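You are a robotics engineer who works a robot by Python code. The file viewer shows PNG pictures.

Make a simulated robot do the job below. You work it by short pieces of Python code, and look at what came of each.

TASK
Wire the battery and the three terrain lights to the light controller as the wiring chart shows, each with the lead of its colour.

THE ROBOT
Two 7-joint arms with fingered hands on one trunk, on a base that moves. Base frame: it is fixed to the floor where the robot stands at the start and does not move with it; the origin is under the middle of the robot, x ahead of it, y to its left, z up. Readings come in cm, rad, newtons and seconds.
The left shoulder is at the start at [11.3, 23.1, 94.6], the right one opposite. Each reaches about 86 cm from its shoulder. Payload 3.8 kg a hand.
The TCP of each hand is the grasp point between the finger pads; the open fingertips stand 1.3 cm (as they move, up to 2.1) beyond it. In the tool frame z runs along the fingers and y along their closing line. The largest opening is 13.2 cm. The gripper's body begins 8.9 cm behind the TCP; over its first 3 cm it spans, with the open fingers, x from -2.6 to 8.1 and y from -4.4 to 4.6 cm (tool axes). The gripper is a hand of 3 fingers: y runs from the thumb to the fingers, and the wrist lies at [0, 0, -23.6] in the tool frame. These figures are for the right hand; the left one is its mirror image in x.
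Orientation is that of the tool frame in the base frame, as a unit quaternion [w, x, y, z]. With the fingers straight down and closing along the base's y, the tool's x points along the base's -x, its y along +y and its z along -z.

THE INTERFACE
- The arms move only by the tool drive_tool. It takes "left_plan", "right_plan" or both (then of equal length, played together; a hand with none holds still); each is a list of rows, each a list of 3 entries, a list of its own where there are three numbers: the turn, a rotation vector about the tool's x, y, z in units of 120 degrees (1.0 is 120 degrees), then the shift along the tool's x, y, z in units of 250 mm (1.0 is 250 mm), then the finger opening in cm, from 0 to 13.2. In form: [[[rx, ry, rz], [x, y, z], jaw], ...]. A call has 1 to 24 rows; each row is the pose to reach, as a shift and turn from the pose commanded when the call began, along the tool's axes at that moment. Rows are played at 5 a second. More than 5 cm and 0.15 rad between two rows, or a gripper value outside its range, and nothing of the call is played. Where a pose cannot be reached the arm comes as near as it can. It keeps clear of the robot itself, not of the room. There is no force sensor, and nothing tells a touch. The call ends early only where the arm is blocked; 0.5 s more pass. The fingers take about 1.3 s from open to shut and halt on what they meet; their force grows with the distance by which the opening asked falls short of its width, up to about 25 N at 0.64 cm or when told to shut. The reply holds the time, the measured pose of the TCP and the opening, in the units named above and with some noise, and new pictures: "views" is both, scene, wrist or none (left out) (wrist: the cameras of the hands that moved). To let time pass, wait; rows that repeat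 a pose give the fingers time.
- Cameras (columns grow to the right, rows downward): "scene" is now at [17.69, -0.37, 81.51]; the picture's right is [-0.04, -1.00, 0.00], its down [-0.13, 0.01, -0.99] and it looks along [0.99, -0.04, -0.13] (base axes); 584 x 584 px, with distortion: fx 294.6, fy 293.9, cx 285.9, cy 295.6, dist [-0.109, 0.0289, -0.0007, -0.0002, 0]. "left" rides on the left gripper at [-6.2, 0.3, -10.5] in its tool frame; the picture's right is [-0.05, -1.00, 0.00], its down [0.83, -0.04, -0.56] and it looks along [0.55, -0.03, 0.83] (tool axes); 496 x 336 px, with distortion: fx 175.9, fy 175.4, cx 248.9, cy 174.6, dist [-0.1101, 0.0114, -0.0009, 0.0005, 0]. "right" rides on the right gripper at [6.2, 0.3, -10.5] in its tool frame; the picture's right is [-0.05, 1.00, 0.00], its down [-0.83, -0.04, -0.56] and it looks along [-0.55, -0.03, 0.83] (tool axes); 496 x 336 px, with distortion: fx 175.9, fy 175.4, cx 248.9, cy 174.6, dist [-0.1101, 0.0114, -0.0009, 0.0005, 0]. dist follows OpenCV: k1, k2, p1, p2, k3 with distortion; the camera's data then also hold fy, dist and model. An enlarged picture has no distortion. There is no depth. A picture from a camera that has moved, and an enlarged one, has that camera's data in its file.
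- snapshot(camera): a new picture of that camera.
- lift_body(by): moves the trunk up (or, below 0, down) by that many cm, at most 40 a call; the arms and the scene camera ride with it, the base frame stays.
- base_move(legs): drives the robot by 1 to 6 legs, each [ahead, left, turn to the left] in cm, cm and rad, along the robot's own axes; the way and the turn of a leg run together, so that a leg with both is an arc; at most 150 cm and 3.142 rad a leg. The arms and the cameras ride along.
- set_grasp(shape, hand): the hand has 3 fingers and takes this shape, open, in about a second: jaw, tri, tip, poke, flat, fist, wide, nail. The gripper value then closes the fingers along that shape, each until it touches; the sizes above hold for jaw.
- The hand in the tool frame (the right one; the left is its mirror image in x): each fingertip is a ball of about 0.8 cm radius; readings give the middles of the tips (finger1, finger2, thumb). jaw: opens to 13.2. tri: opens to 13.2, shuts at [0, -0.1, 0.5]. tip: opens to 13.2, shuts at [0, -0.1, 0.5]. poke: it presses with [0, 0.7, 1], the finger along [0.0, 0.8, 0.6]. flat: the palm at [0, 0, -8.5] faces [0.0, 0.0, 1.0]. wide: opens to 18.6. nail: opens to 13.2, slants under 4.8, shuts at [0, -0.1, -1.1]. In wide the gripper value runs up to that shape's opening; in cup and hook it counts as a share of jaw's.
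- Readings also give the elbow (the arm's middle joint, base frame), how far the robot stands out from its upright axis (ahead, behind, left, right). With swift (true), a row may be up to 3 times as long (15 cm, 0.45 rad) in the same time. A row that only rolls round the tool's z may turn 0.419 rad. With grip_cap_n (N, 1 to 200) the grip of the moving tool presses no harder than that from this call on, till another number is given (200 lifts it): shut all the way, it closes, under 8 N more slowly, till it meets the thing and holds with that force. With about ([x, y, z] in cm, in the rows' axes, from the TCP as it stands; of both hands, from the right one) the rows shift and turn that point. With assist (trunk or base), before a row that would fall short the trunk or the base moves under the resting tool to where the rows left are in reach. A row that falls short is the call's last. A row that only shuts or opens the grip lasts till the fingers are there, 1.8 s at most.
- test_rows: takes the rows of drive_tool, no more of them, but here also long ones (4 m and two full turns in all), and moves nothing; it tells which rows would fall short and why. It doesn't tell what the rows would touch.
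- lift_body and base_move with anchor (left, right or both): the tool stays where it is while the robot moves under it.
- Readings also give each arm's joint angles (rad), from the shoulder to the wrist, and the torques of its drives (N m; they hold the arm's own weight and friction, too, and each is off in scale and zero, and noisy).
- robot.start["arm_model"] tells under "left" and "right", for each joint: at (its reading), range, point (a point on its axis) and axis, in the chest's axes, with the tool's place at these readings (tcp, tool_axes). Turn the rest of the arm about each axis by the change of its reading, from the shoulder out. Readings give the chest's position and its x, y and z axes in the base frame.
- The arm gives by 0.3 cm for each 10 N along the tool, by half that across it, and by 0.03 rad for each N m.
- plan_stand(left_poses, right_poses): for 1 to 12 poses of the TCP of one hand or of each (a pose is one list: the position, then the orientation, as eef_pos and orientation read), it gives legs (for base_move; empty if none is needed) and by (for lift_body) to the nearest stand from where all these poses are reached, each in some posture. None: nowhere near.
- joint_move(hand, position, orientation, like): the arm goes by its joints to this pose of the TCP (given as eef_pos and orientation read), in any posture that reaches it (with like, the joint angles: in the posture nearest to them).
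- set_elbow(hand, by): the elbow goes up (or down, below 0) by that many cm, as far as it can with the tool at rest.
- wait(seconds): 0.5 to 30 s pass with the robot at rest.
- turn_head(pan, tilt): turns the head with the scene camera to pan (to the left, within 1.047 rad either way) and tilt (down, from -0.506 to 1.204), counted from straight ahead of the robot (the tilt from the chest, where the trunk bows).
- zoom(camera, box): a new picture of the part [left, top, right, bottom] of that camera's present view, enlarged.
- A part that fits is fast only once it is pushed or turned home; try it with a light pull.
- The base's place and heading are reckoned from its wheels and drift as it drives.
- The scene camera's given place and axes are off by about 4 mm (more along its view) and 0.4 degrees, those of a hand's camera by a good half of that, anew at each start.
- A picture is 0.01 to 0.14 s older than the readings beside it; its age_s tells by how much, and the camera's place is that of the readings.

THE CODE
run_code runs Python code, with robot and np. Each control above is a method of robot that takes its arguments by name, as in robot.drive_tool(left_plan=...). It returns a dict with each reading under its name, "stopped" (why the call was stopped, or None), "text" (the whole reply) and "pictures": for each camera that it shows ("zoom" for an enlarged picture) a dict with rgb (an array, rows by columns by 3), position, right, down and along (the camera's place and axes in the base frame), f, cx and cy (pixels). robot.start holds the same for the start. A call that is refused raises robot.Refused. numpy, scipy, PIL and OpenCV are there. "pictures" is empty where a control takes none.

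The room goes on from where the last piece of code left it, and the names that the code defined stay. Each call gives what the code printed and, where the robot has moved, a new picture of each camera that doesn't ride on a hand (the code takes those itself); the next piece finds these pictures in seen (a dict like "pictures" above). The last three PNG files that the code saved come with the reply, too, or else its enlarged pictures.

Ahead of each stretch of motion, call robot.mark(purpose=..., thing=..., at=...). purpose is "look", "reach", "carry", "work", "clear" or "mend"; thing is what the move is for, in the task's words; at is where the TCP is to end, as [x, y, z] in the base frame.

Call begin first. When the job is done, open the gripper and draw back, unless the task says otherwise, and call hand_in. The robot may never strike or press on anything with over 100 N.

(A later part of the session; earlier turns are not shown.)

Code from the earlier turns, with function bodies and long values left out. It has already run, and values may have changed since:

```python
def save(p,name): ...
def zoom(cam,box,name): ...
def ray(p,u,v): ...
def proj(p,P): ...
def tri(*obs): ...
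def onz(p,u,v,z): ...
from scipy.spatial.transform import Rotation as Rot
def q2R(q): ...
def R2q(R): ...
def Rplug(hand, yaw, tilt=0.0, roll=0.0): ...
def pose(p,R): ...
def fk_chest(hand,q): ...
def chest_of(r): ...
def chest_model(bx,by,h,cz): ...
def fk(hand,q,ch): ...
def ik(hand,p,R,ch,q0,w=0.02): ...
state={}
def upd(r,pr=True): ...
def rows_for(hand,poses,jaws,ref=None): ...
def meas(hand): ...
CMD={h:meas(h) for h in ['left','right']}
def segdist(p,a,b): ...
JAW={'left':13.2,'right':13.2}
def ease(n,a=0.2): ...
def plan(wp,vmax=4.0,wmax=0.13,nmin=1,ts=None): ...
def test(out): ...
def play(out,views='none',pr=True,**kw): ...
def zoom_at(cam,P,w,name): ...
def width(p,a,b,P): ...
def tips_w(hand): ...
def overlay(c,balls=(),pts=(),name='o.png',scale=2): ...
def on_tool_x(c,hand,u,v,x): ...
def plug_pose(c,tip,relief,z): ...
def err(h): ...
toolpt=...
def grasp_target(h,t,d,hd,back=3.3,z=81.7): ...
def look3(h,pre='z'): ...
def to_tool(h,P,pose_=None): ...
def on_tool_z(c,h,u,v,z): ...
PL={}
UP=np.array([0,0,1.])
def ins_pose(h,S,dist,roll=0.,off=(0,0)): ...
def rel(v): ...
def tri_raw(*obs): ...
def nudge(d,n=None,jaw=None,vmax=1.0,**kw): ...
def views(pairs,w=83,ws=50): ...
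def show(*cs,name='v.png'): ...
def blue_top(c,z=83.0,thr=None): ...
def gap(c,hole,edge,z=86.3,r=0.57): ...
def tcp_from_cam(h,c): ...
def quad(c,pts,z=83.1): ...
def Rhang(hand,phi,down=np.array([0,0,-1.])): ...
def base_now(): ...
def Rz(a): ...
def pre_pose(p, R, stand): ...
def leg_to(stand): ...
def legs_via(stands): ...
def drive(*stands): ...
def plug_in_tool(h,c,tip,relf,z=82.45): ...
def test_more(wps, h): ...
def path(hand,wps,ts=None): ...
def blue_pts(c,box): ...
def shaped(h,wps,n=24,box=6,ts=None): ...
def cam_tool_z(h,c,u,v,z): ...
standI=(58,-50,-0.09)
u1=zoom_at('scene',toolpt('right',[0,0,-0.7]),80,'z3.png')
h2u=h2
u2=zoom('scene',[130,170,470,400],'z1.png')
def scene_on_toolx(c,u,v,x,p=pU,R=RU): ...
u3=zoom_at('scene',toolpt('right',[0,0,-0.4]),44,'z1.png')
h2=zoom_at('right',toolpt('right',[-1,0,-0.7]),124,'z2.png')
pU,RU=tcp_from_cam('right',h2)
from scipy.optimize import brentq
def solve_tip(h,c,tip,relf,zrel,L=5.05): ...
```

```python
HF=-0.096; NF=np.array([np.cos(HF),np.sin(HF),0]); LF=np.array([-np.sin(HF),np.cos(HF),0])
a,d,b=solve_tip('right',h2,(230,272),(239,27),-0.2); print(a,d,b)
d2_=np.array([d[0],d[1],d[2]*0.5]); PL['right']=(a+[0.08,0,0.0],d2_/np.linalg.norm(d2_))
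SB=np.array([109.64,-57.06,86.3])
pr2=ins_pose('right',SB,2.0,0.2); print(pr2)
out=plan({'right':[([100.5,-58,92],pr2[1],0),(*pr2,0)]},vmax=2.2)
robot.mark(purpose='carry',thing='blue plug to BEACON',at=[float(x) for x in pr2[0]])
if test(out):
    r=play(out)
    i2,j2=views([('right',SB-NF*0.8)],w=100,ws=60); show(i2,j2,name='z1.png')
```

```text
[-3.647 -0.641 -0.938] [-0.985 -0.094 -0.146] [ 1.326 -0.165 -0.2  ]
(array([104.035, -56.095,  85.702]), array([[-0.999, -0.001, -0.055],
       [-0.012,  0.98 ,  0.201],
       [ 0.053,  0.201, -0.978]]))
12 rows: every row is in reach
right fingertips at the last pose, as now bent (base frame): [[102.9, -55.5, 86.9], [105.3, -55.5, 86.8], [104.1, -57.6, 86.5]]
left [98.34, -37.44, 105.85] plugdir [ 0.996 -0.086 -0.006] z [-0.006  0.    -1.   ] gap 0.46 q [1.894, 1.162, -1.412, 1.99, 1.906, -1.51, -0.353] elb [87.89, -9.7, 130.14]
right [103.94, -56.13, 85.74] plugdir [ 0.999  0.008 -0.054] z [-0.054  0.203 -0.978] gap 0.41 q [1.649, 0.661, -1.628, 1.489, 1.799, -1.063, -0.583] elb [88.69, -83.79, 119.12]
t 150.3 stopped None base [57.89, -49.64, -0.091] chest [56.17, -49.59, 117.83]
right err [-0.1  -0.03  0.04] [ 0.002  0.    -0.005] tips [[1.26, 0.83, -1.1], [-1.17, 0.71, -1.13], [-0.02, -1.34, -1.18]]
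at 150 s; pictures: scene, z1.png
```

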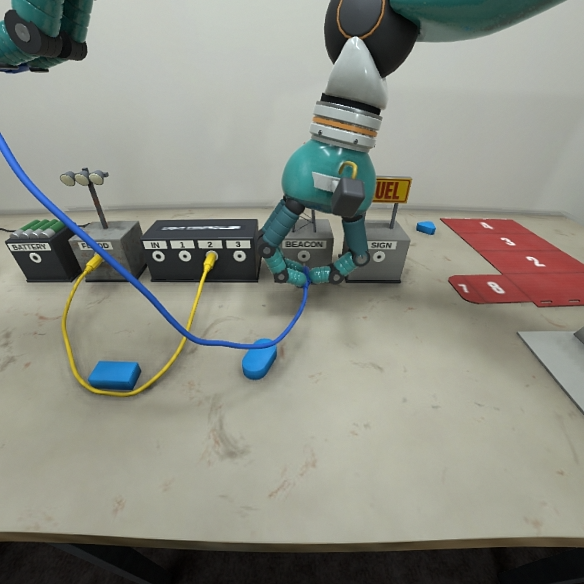

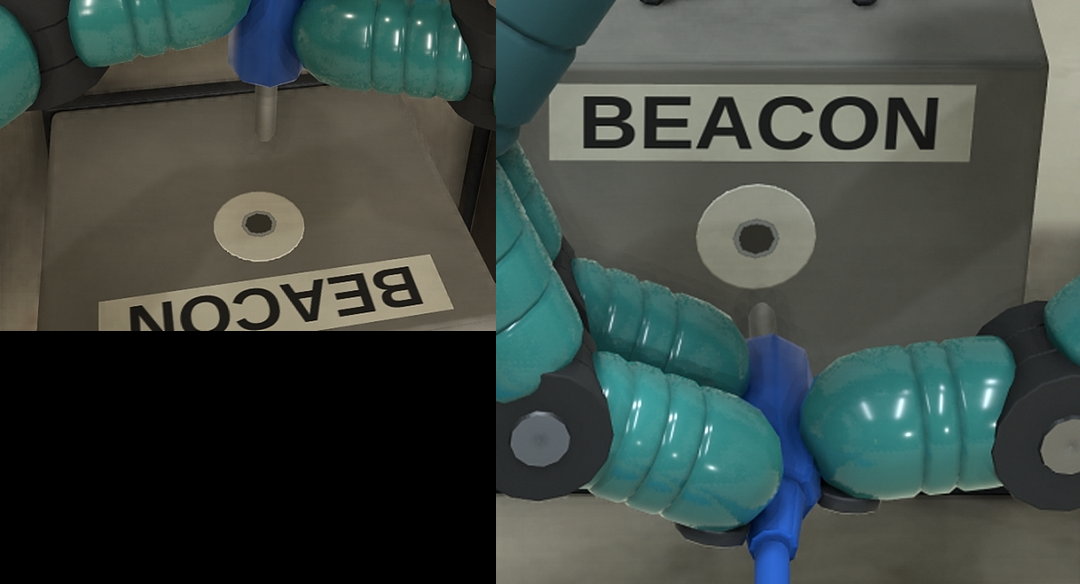

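```python
def offset(c,tc,hc,s,ts,hs,zc=86.3,zs=85.9):
    A=np.zeros((3,3));b=np.zeros(3)
    for cam,t,hh,z in [(c,tc,hc,zc),(s,ts,hs,zs)]:
        o,d=ray(cam,*hh); Hh=o+d*(z-o[2])/d[2]; o,d=ray(cam,*t); M=np.eye(3)-np.outer(d,d); A+=M; b+=M@(Hh-o)
        print('  same-height',rel(Hh-(o+d*(z-o[2])/d[2])),'hole',Hh.round(2))
    v=np.linalg.solve(A,b); return rel(v)
print('ring',np.linalg.norm(onz(i2,214,228,86.3)-onz(i2,304.5,225,86.3)),np.linalg.norm(onz(j2,200.5,238,85.9)-onz(j2,320,236,85.9)))
print(offset(i2,(266,140),(259,223.5),j2,(266,304),(260,238.5)))
```

```text
ring 1.6227445886522 1.6025292509030857
  same-height [ 1.9  -0.08  0.  ] hole [109.53 -56.87  86.3 ]
  same-height [1.69 0.   0.  ] hole [109.67 -56.75  85.9 ]
[ 2.14 -0.03 -0.27]
at 150 s; pictures: none, as the robot has not moved
```

```python
robot.mark(purpose='work',thing='blue plug into BEACON',at=[107.5,-56.5,85.7])
r=nudge({'right':(1.62,-0.03,-0.12)},pr=False); print(meas('right')[0],err('right'))
i2,j2=views([('right',SB)],w=83,ws=49); show(i2,j2,name='z1.png')
```

```text
[105.54 -56.28  85.55] [-0.105  0.    -0.032]
at 151 s; pictures: scene, z1.png
```

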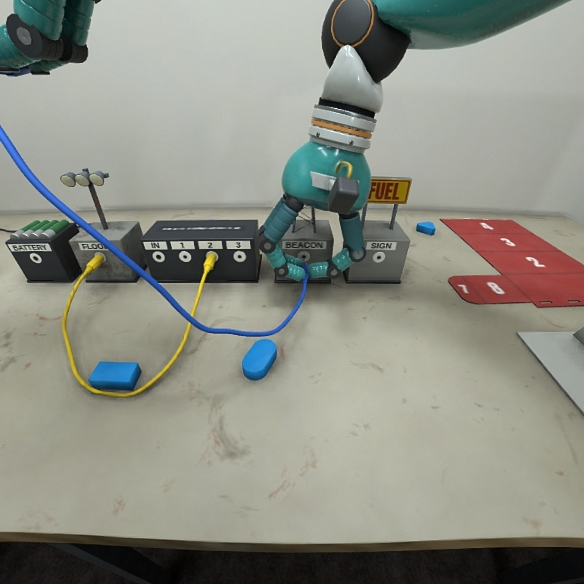

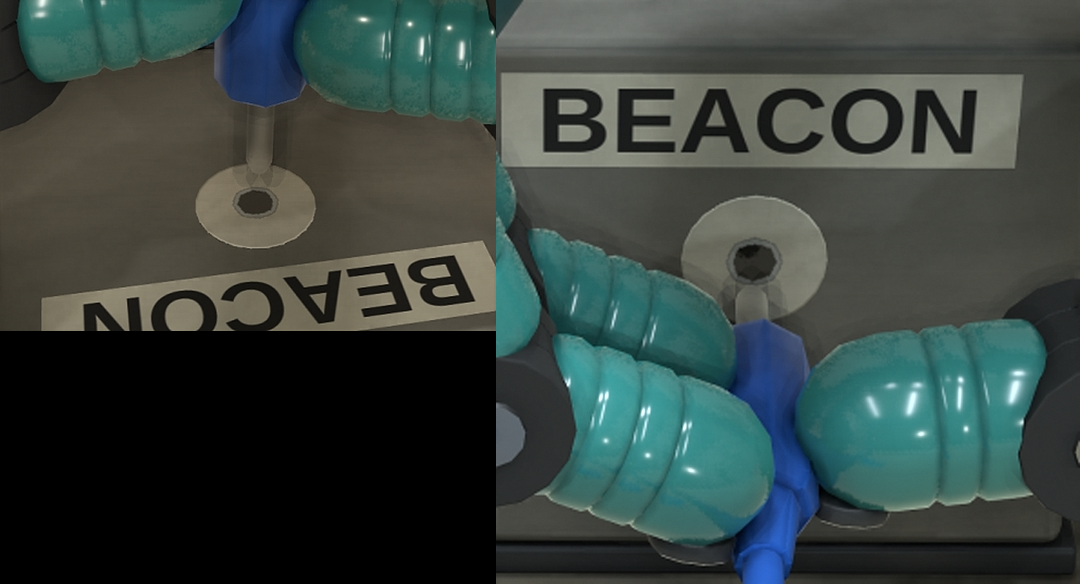

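```python
v=offset(i2,(258,172),(255.5,202),j2,(254,279),(258.5,260)); print(v)
```

```text
same-height [ 0.52 -0.02  0.  ] hole [109.53 -56.93  86.3 ]
  same-height [ 0.41 -0.07  0.  ] hole [109.71 -56.76  85.9 ]
[ 0.54 -0.04 -0.05]
at 151 s; pictures: none, as the robot has not moved
```

```python
tq=np.array(state['right_joint torques'])
p0,R0_=CMD['right']
r=play({'right':[(p0+NF*a+LF*-0.04+UP*z,R0_,0) for a,z in ((0.25,0),(0.6,0),(0.95,0.02),(1.3,0.06))]},pr=False); print(meas('right')[0],err('right'),np.array(state['right_joint torques'])-tq,state['right_finger_gap'])
i2,j2=views([('right',SB)],w=100,ws=49); show(i2,j2,name='z1.png')
```

```text
[106.73 -56.28  85.58] [-0.205  0.165 -0.062] [ 1.88  1.64  0.33 -2.6  -0.97  0.62 -0.02] 0.4
at 152 s; pictures: scene, z1.png
```

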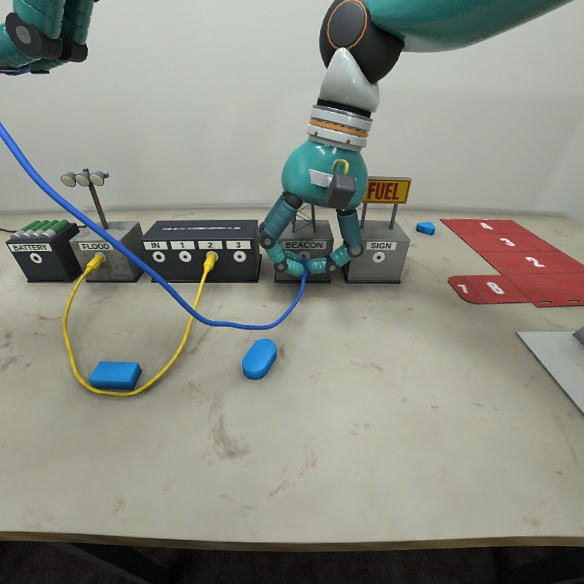

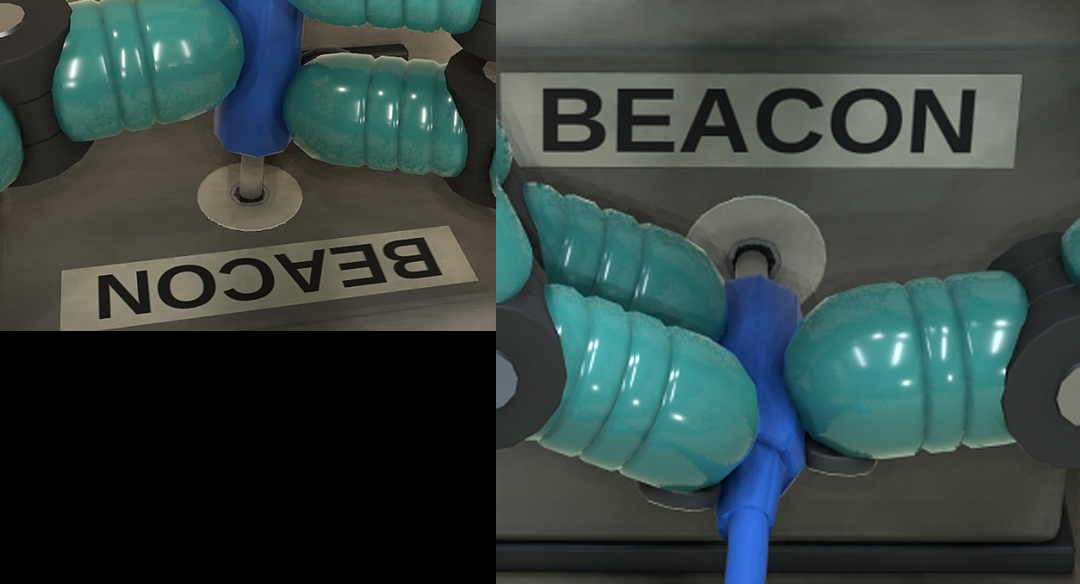

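```python
print(gap(i2,(249.5,196),(253,156)),gap(j2,(258,260),(262,276),85.9))
print(tcp_from_cam('right',i2)[0])
k=zoom_at('right',toolpt('right',[-1,0,-0.7]),124,'z2.png')
k2=zoom_at('scene',SB-NF*0.5,30,'z3.png')
```

```text
(array([ 1.2 ,  0.07, -0.57]), array([109.49, -57.01,  86.3 ])) (array([ 1.34, -0.04, -0.57]), array([109.7 , -56.75,  85.9 ]))
[106.51  -56.134  85.439]
at 152 s; pictures: z2.png, z3.png
```

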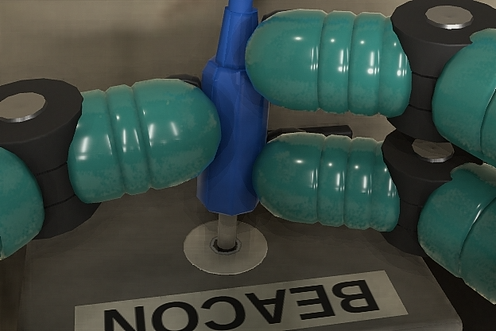

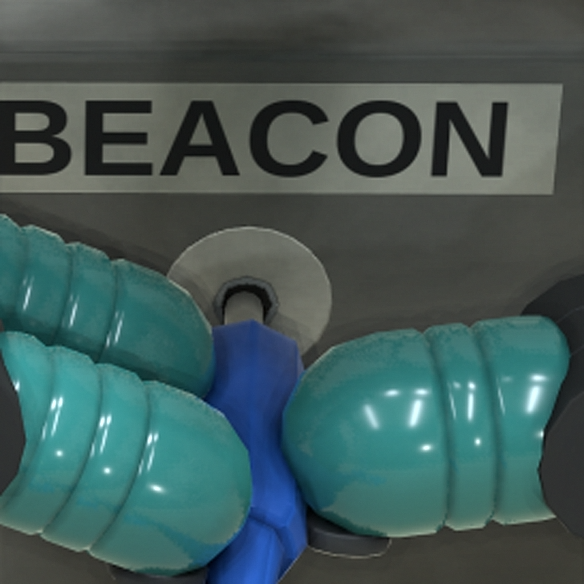

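```python
def on_face(c,u,v,P0,back):
    o,d=ray(c,u,v); t=((P0-NF*back-o)@NF)/(d@NF); return o+d*t
H0=onz(j2,258,260,85.9); print('relief end rel. to hole',rel(on_face(j2,248,517,H0,4.95)-H0))
p0,R0_=CMD['right']
r=play({'right':[(p0+NF*a+LF*y+UP*z,R0_,0) for a,y,z in ((0,-0.06,0.15),(0.1,-0.1,0.28),(0.3,-0.1,0.32))]},pr=False); print(meas('right')[0],err('right'),np.array(state['right_joint torques'])-tq,state['right_finger_gap'])
i2,j2=views([('right',SB)],w=100,ws=49); show(i2,j2,name='z1.png')
```

```text
relief end rel. to hole [-4.95  0.31 -0.06]
[106.97 -56.55  85.87] [-0.254  0.023 -0.092] [ 1.52  1.18  0.7  -2.4  -0.9   0.58 -0.02] 0.33
at 153 s; pictures: scene, z1.png
```

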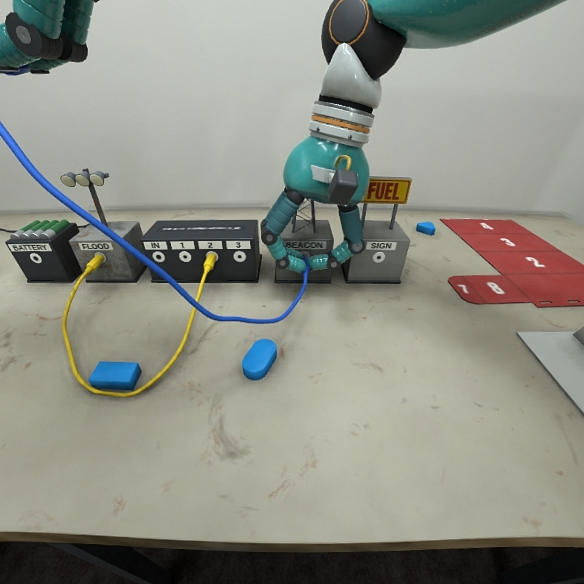

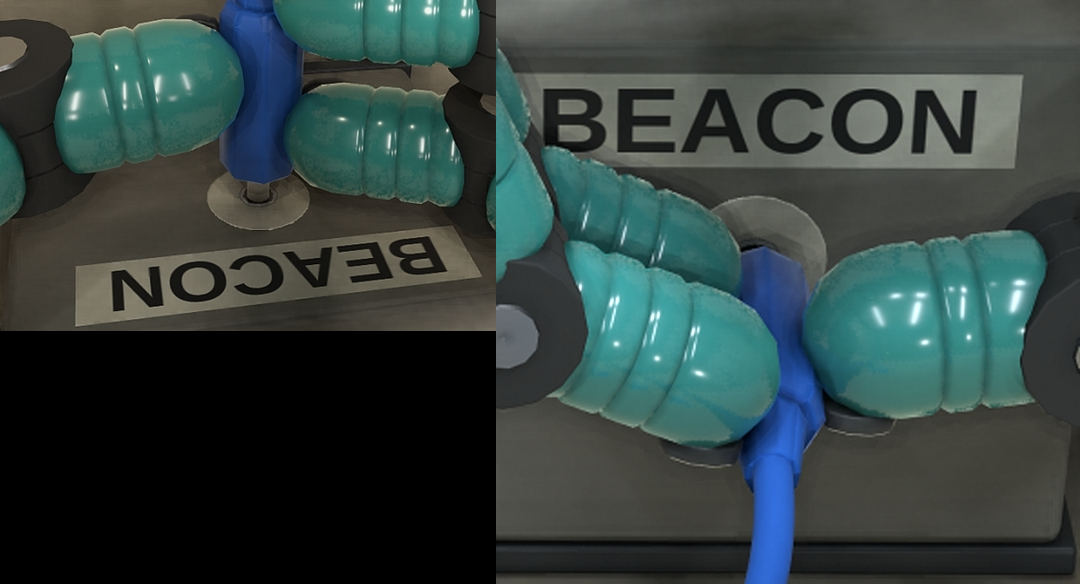

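```python
print(gap(i2,(259,196),(262,183)))
p0,R0_=CMD['right']
r=play({'right':[(p0+NF*a+UP*z,R0_,0) for a,z in ((0.15,-0.1),(0.45,-0.18),(0.75,-0.2),(1.0,-0.2),(1.15,-0.2))]},pr=False,grip_cap_n=8); print(meas('right')[0],err('right'),np.array(state['right_joint torques'])-tq,state['right_finger_gap'])
i2,j2=views([('right',SB)],w=100,ws=49); show(i2,j2,name='z1.png')
```

```text
(array([ 0.7 ,  0.08, -0.57]), array([109.54, -56.86,  86.3 ]))
[106.98 -56.41  85.64] [-1.389  0.273 -0.122] [ 4.97  4.97  1.79 -8.64 -3.93  3.81  0.  ] 0.29
at 154 s; pictures: scene, z1.png
```

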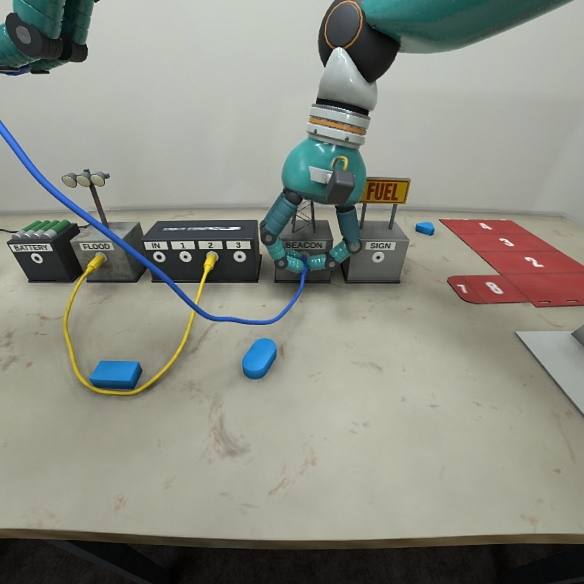

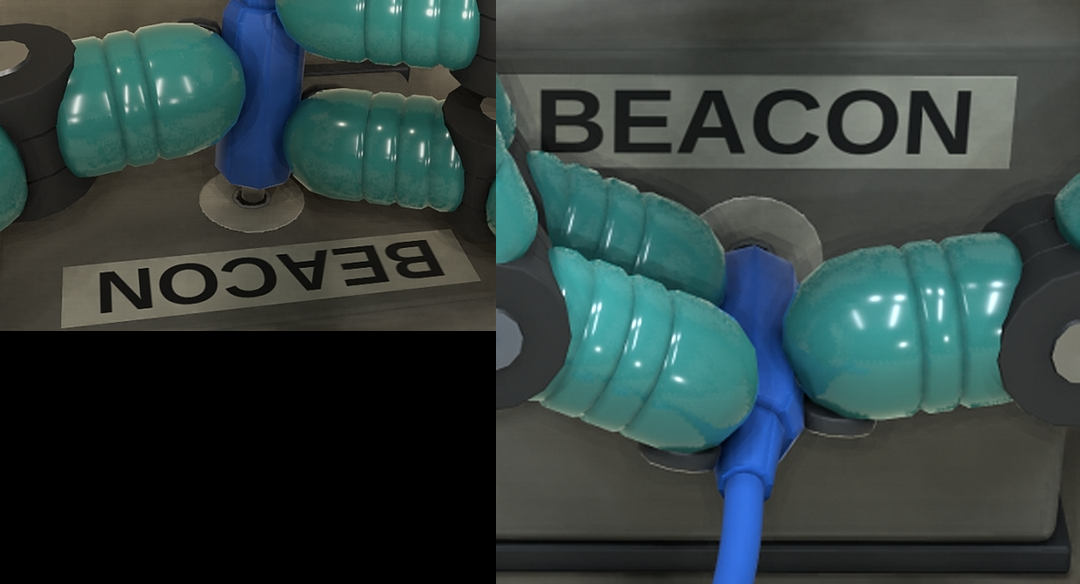

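```python
dtq=np.array(state['right_joint torques'])-tq; qj=np.array(state['right_joint angles']); chj=chest_of(state)
H0=onz(j2,254,261,85.9); print('relief end rel. to hole',rel(on_face(j2,247,480,H0,4.4)-H0),gap(i2,(252,198),(255,189)))
p0,R0_=CMD['right']
r=play({'right':[(p0-NF*a,R0_,0) for a in (0.5,1.0,1.15)]},pr=False); print(meas('right')[0],err('right'),np.array(state['right_joint torques'])-tq,state['right_finger_gap'])
def jac(h,q,c):
    p,R,_=fk(h,q,c); J=np.zeros((6,7))
    for i in range(7):
        dq=np.zeros(7); dq[i]=1e-4; p2,R2,_=fk(h,q+dq,c); J[:3,i]=(p2-p)/1e-4/100; J[3:,i]=Rot.from_matrix(R2@R.T).as_rotvec()/1e-4
    return J
def wrench(h,dt,q=None,c=None):
    q=np.array(state[h+'_joint angles']) if q is None else q; c=c or chest_of(state); J=jac(h,q,c); W=np.diag([1/.6,1/.6,1/.4,1/.6,1/.15,1/.15,1/.05])
    w=np.linalg.lstsq(W@J.T,W@dt,rcond=None)[0]; f=np.linalg.lstsq(W@J[:3].T,W@dt,rcond=None)[0]; return rel(w[:3]),rel(w[3:]),rel(f)
print(wrench('right',dtq,qj,chj)); print(wrench('right',np.array(state['right_joint torques'])-tq))
i2,j2=views([('right',SB)],w=100,ws=49); show(i2,j2,name='z1.png')
k=zoom_at('left',SB+NF*1.5+UP*8,140,'z2.png')
```

```text
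relief end rel. to hole [-4.4   0.25  0.01] (array([ 0.6 ,  0.07, -0.57]), array([109.53, -56.97,  86.3 ]))
[106.95 -56.46  85.69] [-0.274  0.113 -0.072] [ 0.6   0.78 -0.31 -1.11 -0.52  0.14  0.  ] 0.24
(array([28.22,  5.52, -4.86]), array([-0.57,  0.97,  0.24]), array([24.18,  3.08, -3.94]))
(array([ 3.51,  0.17, -0.63]), array([-0.25,  0.26,  0.07]), array([ 2.36, -0.79, -0.37]))
at 155 s; pictures: scene, z1.png, z2.png
```

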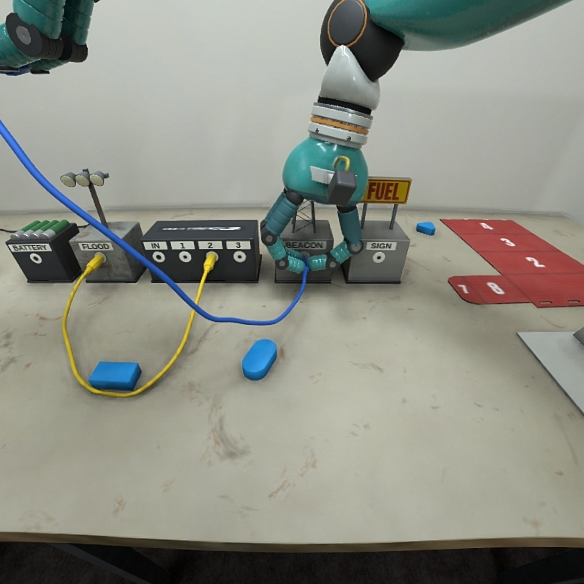

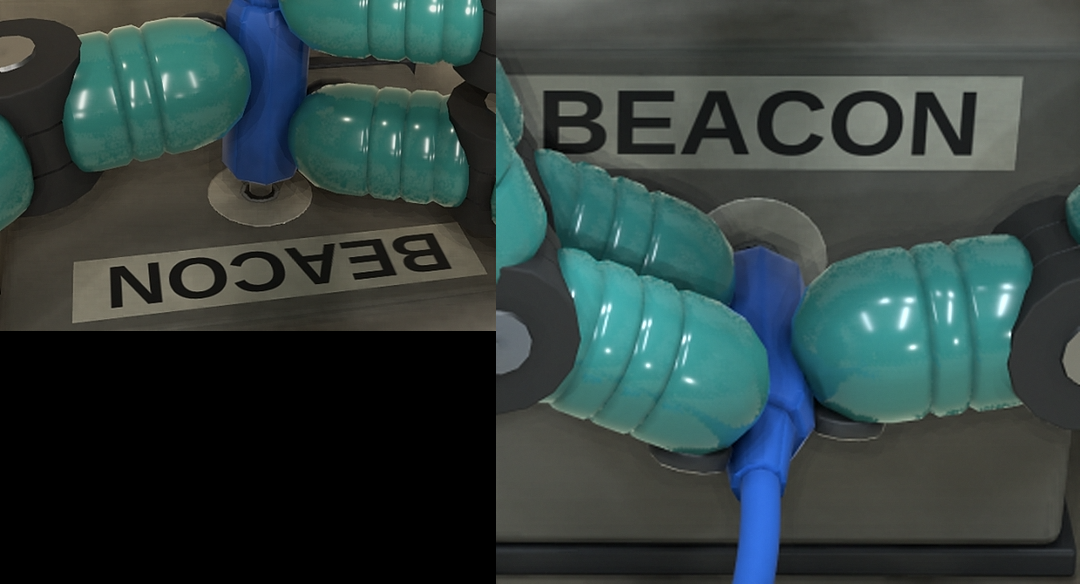

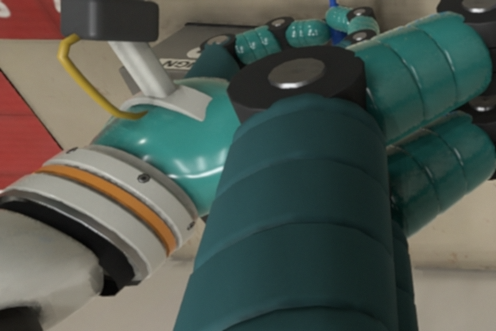

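```python
def push(h,steps,**kw):
    p0,R0_=CMD[h]
    r=play({h:[(p0+NF*a+LF*y+UP*z,R0_,JAW[h]) for a,y,z in steps]},pr=False,**kw)
    dt=np.array(state[h+'_joint torques'])-TQ[h]
    print(h,meas(h)[0],'err',rel(err(h)),'F',wrench(h,dt)[2],'gap',state[h+'_finger_gap'],r['stopped'])
TQ={'right':tq}
push('right',[(0.05,-0.05,0.12),(0.25,-0.08,0.17),(0.45,-0.1,0.2)],grip_cap_n=5)
i2,j2=views([('right',SB)],w=100,ws=49); show(i2,j2,name='z1.png')
```

```text
right [106.97 -56.47  85.75] err [-0.71  0.18 -0.21] F [10.71 -0.06  0.02] gap 0.24 None
at 156 s; pictures: scene, z1.png
```

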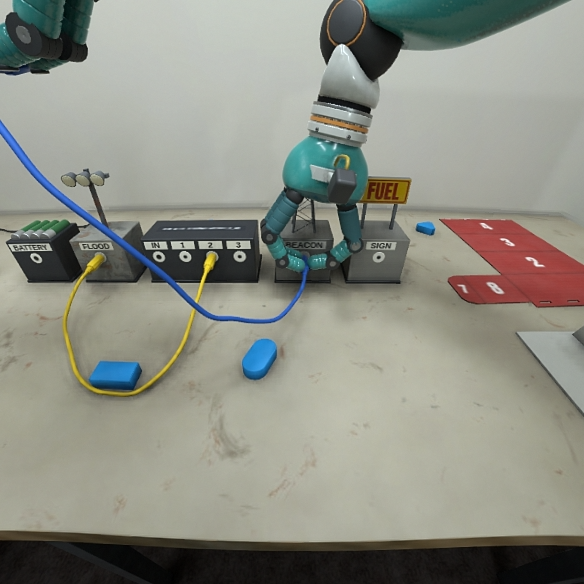

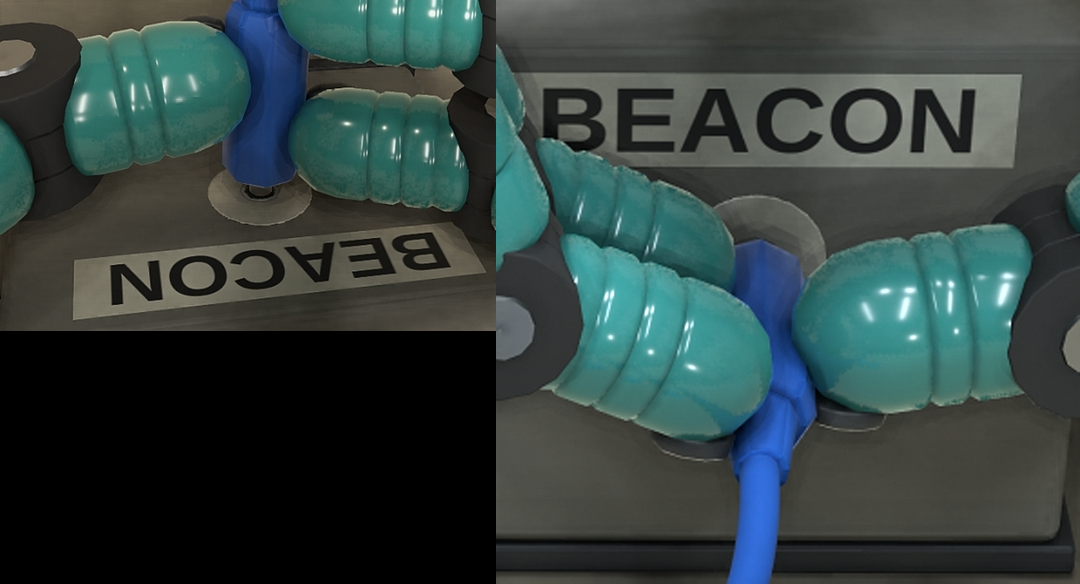

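```python
print(wrench('right',np.array(state['right_joint torques'])-tq))
k1=zoom_at('right',toolpt('right',[-0.9,0,-0.7]),110,'z1.png'); k2=zoom_at('scene',SB-NF*2.2-UP*0.3,49,'z2.png')
k3=zoom_at('left',SB-NF*2,60,'z3.png')
```

```text
(array([11.25,  0.49, -0.1 ]), array([-0.15,  0.12,  0.04]), array([10.71, -0.06,  0.02]))
at 156 s; pictures: z1.png, z2.png, z3.png
```

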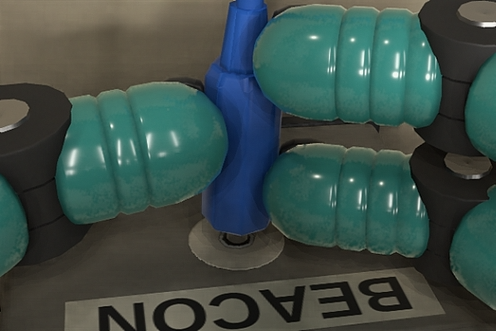

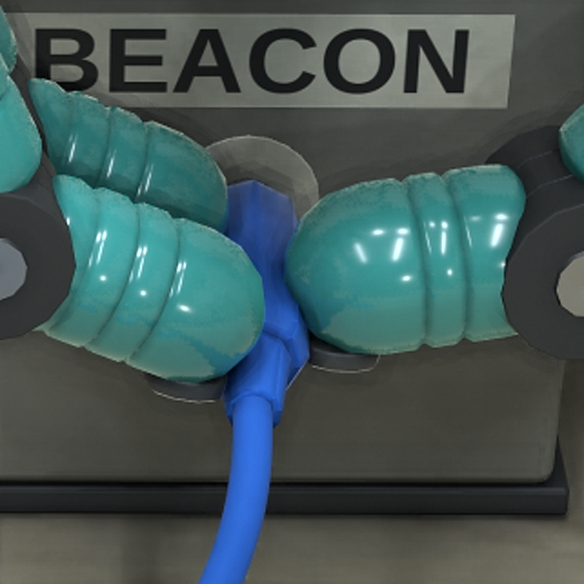

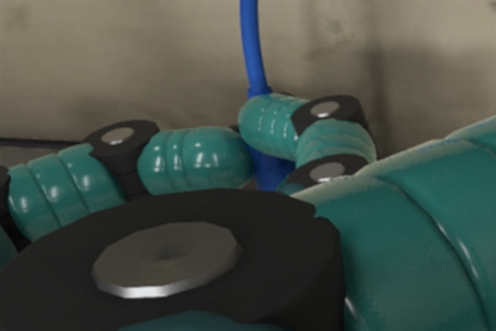

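```python
print(offset(k1,(249,6),(235,239),k2,(254,411),(247,200)))
Hh=onz(k1,235,239,86.4); Hs=onz(k2,247,200,85.9)
for back in (4.1,4.3,4.5): print(back,rel(on_face(k1,249,6,Hh,back)-Hh),rel(on_face(k2,254,411,Hs,back)-Hs),rel(on_face(k3,258,91,Hh,back)-Hh))
print(gap(k1,(235,239),(238,233)))
# reference: seated yellow plug in socket 2
ky=zoom_at('scene',[109.5,-44.8,85.7],49,'z1.png')
```

```text
same-height [ 4.04 -0.08  0.  ] hole [109.38 -56.89  86.3 ]
  same-height [ 4.22 -0.11  0.  ] hole [109.71 -56.76  85.9 ]
[ 3.99 -0.1   0.15]
4.1 [-4.1   0.02  0.28] [-4.1   0.1  -0.08] [-4.1   0.69  0.36]
4.3 [-4.3  -0.09  0.83] [-4.3   0.11  0.05] [-4.3   0.93  0.76]
4.5 [-4.5  -0.2   1.37] [-4.5   0.13  0.18] [-4.5   1.16  1.15]
(array([ 0.55,  0.07, -0.57]), array([109.38, -56.89,  86.3 ]))
at 156 s; pictures: z1.png
```

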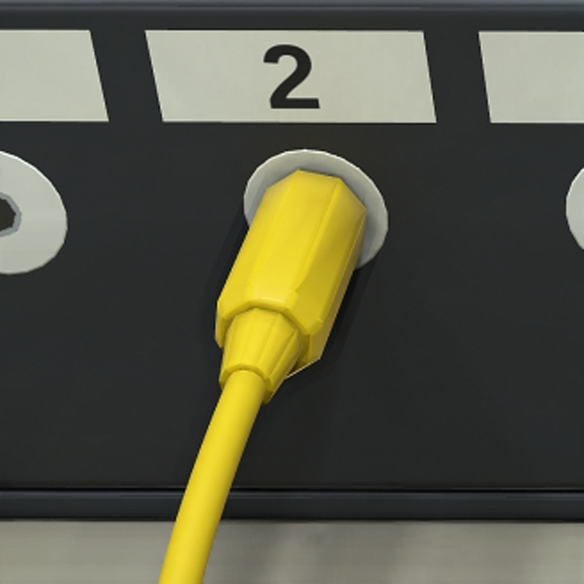

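```python
Hy=onz(ky,316,209,85.9); print('yellow seated ref',rel(onz(ky,247,386,85.9)-Hy))
print(cam_tool_z('right',k1,249,6,-0.25))
robot.mark(purpose='mend',thing='blue plug in BEACON',at=[106.9,-56.4,85.3])
p0,R0_=CMD['right']; pn=p0-NF*0.55+LF*0.1-UP*0.12
r=play({'right':[(pn,R0_,0),(pn,R0_,2.1),(pn,R0_,2.1)]})
k1=zoom_at('right',toolpt('right',[-0.9,0,-0.7]),124,'z1.png'); k2=zoom_at('scene',SB-NF*2.2-UP*0.3,49,'z2.png')
```

```text
yellow seated ref [-3.68 -0.05  0.  ]
[ 1.518 -0.117 -0.25 ]
left [98.27, -37.45, 105.91] plugdir [ 0.996 -0.086 -0.006] z [-0.006  0.    -1.   ] gap 0.46 q [1.89, 1.161, -1.414, 1.988, 1.906, -1.508, -0.354] elb [87.89, -9.7, 130.14]
right [107.09, -56.76, 85.84] plugdir [ 0.999  0.011 -0.053] z [-0.054  0.203 -0.978] gap 2.08 q [1.635, 0.609, -1.606, 1.325, 1.843, -1.108, -0.705] elb [89.61, -82.37, 118.49]
t 157.6 stopped None base [57.89, -49.64, -0.091] chest [56.2, -49.54, 117.82]
right err [-0.03 -0.2  -0.  ] [ 0.002 -0.    -0.001] tips [[1.2, 1.88, -1.05], [-1.22, 1.93, -1.06], [0.02, -2.07, -1.01]]
at 158 s; pictures: scene, z1.png, z2.png
```

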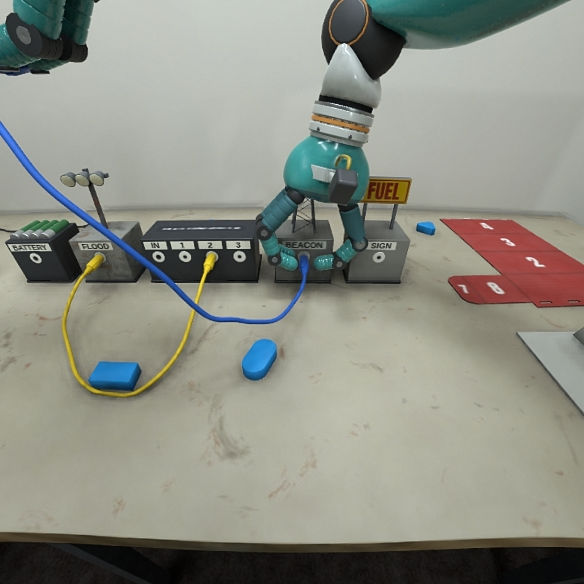

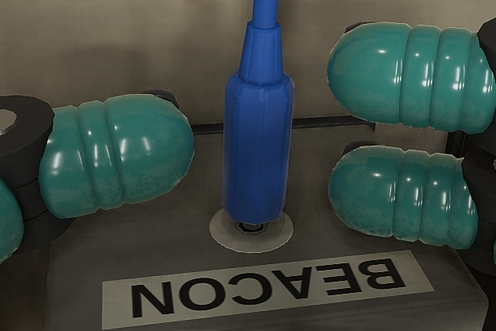

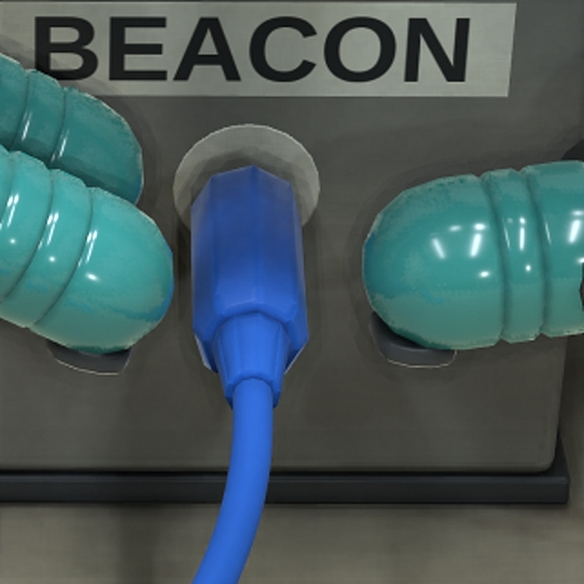

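```python
Hh=onz(k1,251,228,86.4); Hs=onz(k2,246.5,188,85.9)
print(rel(onz(k1,264,26,86.4)-Hh),rel(onz(k2,252,394,85.9)-Hs),gap(k1,(251,228),(254,223),86.4))
def regrip_pose(h,c,hole,back,roll,zt=-0.95,xr=1.35):
    pc,Rc=tcp_from_cam(h,c); sx=-1 if h=='right' else 1
    d=np.array([sx*0.996,-0.085,0]); R=Rplug(h,HF); dw=R@d; ax=np.cross(dw,NF); R=Rot.from_rotvec(ax).as_matrix()@R; R=Rot.from_rotvec(NF*roll).as_matrix()@R
    rt=np.array([-sx*xr,(-0.1 if h=='right' else -0.2),zt])
    pt=hole-NF*back-R@rt
    return CMD[h][0]+(pt-pc),R
pg,Rg=regrip_pose('right',k1,Hh,4.12,0.2); print(rel(pg-CMD['right'][0]))
r=play(plan({'right':[(pg,Rg,2.1)]},vmax=0.5,wmax=0.03),pr=False); TQ['right']=np.array(state['right_joint torques'])
k1=zoom_at('right',toolpt('right',[-0.9,0,-0.7]),124,'z1.png')
r=play({'right':[(pg,Rg,0)]},grip_cap_n=6,pr=False); print(state['right_finger_gap'],wrench('right',np.array(state['right_joint torques'])-TQ['right'])[2])
i2,j2=views([('right',SB-NF*1)],w=110,ws=49); show(i2,j2,name='z2.png')
```

```text
[-4.03  0.09  0.  ] [-4.11  0.12  0.  ] (array([ 0.55,  0.06, -0.57]), array([109.48, -56.91,  86.4 ]))
[-0.35  0.03 -0.25]
0.51 [ 0.06  0.3  -0.61]
at 160 s; pictures: scene, z1.png, z2.png
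```

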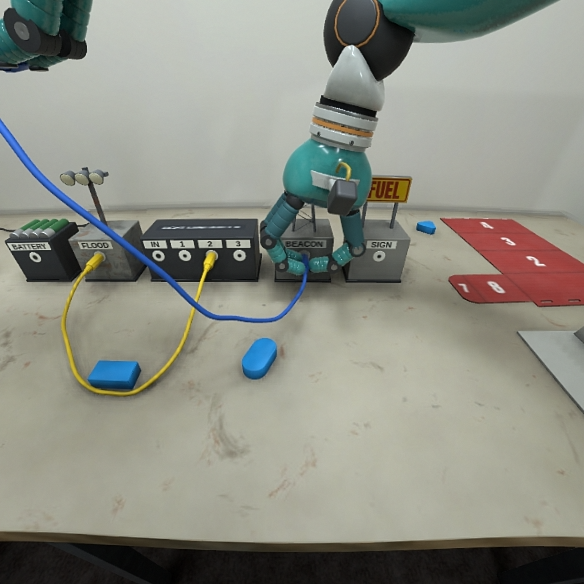

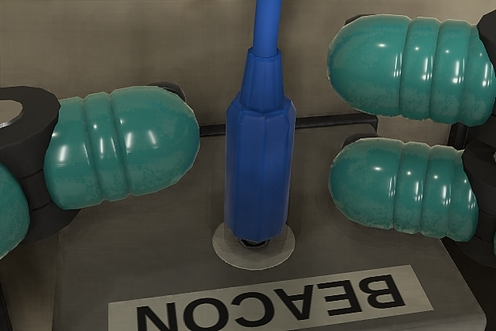

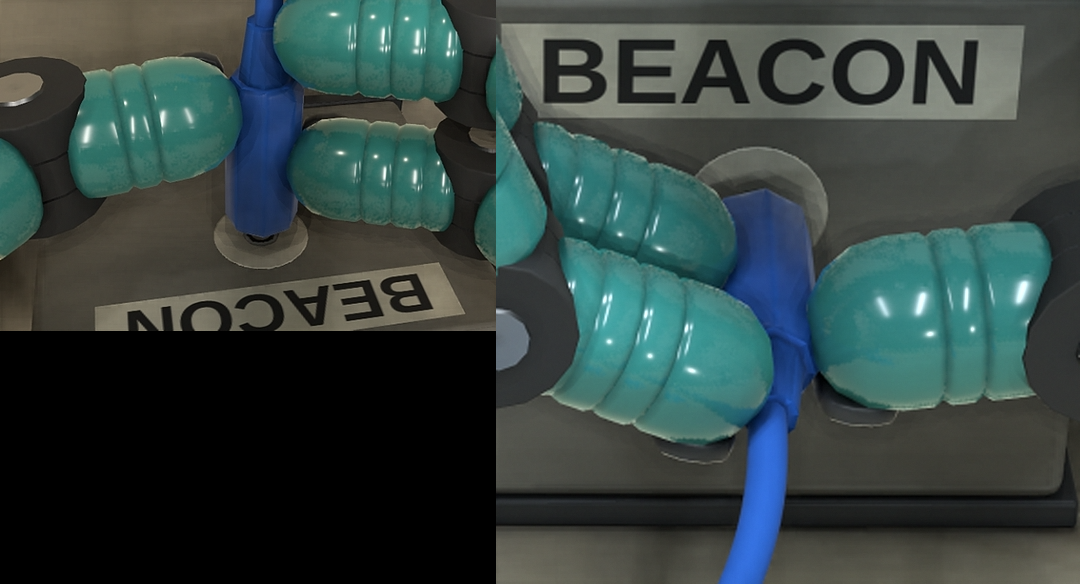

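```python
robot.mark(purpose='work',thing='blue plug into BEACON',at=[107.3,-56.7,85.6])
push('right',[(0.2,0.04,0.02),(0.45,0.06,0.04),(0.7,0.06,0.05)])
i2,j2=views([('right',SB-NF*1)],w=110,ws=49); show(i2,j2,name='z2.png')
```

```text
right [107.12 -56.56  85.66] err [-0.35 -0.08  0.01] F [ 5.78  1.16 -2.15] gap 0.36 None
at 161 s; pictures: scene, z2.png
```

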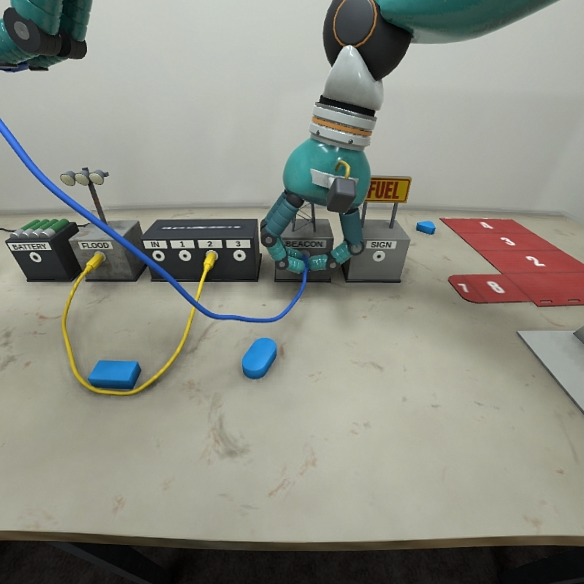

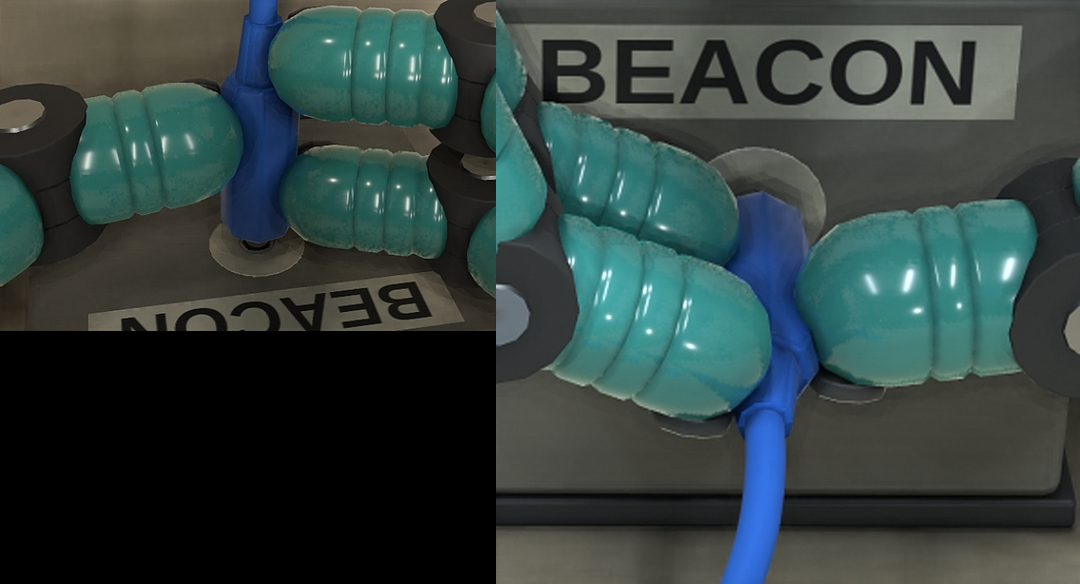

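```python
robot.mark(purpose='mend',thing='blue plug in BEACON',at=[106.8,-56.5,85.3])
p0,R0_=CMD['right']; pn=p0-NF*0.3
r=play({'right':[(pn,R0_,1.9),(pn,R0_,1.9)]},pr=False)
pg=p0-NF*0.5-UP*0.35-LF*0.03
r=play({'right':[(pg,R0_,1.9)]},pr=False); TQ['right']=np.array(state['right_joint torques'])
k1=zoom_at('right',SB-NF*1.8,100,'z1.png'); k2=zoom_at('scene',SB-NF*1.5-UP*0.3,49,'z2.png'); show(k1,k2,name='z1.png')
print(tcp_from_cam('right',k1)[0],state['right_finger_gap'])
```

```text
[106.879 -56.208  85.121] 1.79
at 162 s; pictures: scene, z2.png, z1.png
```

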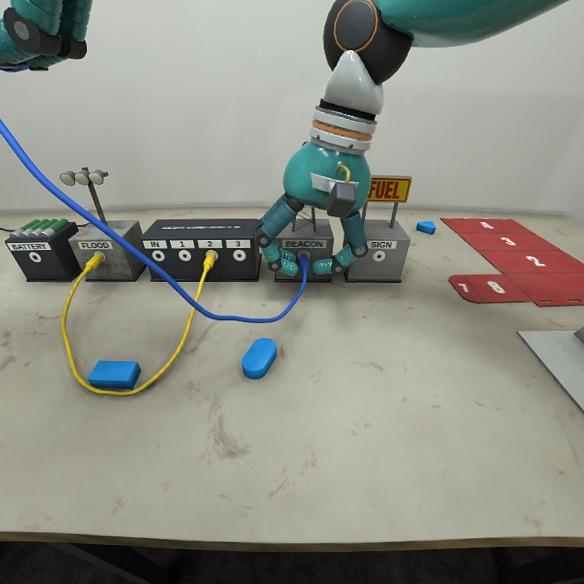

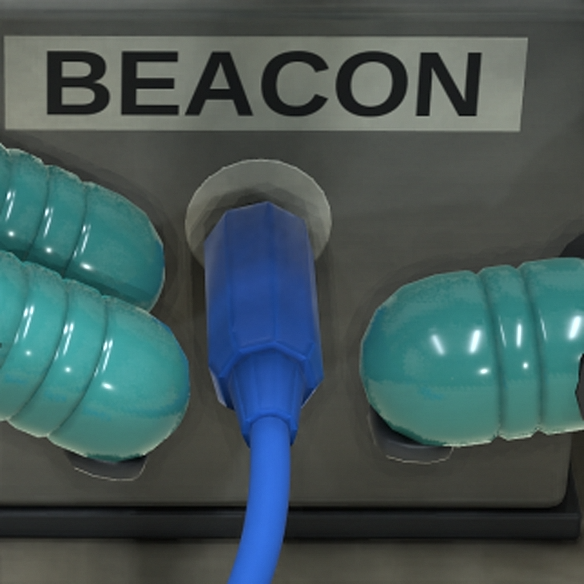

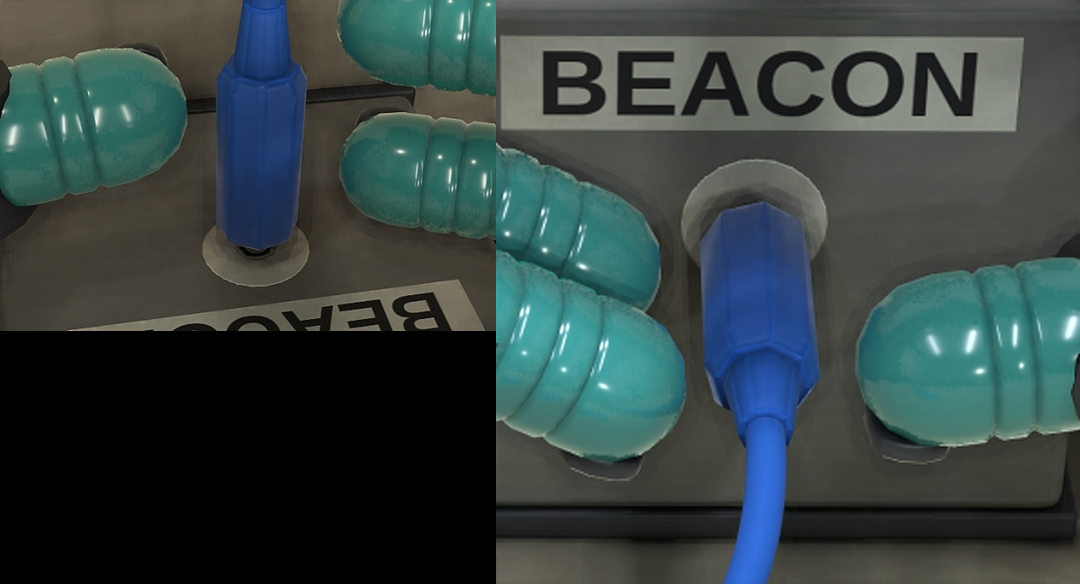

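```python
r=play({'right':[(pg,R0_,0)]},grip_cap_n=10,pr=False); print(state['right_finger_gap'],wrench('right',np.array(state['right_joint torques'])-TQ['right'])[2],meas('right')[0])
i2a,j2a=views([('right',SB-NF*1)],w=110,ws=49); show(i2a,j2a,name='z1.png')
push('right',[(-0.25,0,0),(-0.55,0,0)])
i2,j2=views([('right',SB-NF*1)],w=110,ws=49); show(i2,j2,name='z2.png')
```

```text
0.72 [ 0.17 -0.56  0.66] [106.87 -56.55  85.11]
right [106.5  -56.48  85.19] err [ 0.07 -0.03 -0.11] F [-2.96 -1.04  1.69] gap 0.61 None
at 164 s; pictures: scene, z1.png, z2.png
```

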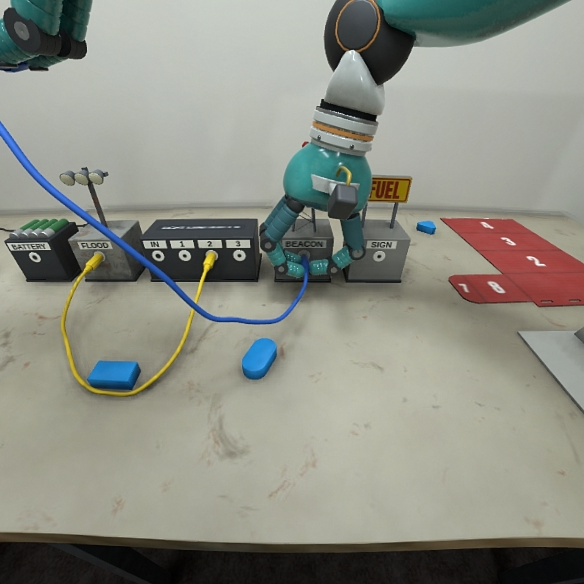

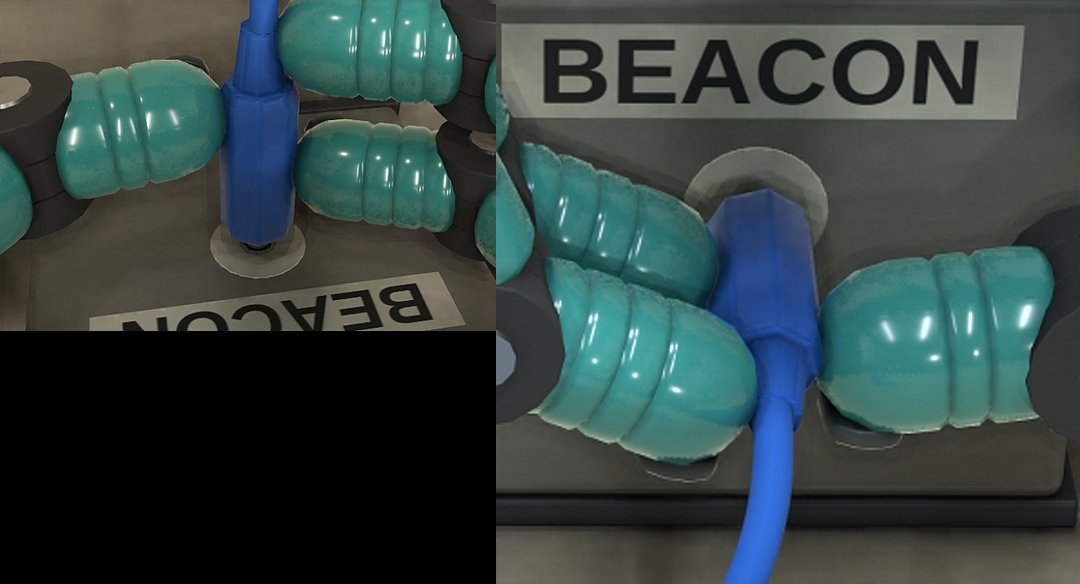

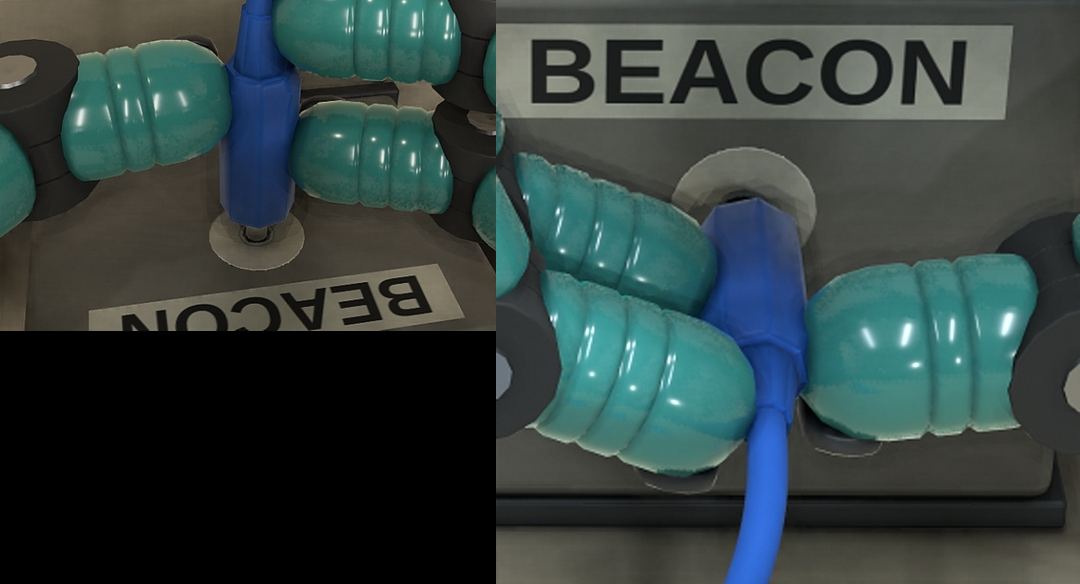

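```python
robot.mark(purpose='work',thing='blue plug into BEACON',at=[107.3,-56.6,85.2])
push('right',[(0.2,0.08,-0.03),(0.5,0.1,-0.03),(0.8,0.1,-0.03),(1.1,0.1,-0.03)])
i2,j2=views([('right',SB-NF*1)],w=110,ws=49); show(i2,j2,name='z2.png')
```

```text
right [106.97 -56.39  85.19] err [-0.57  0.   -0.08] F [9.42 1.04 0.38] gap 0.57 None
at 165 s; pictures: scene, z2.png
```

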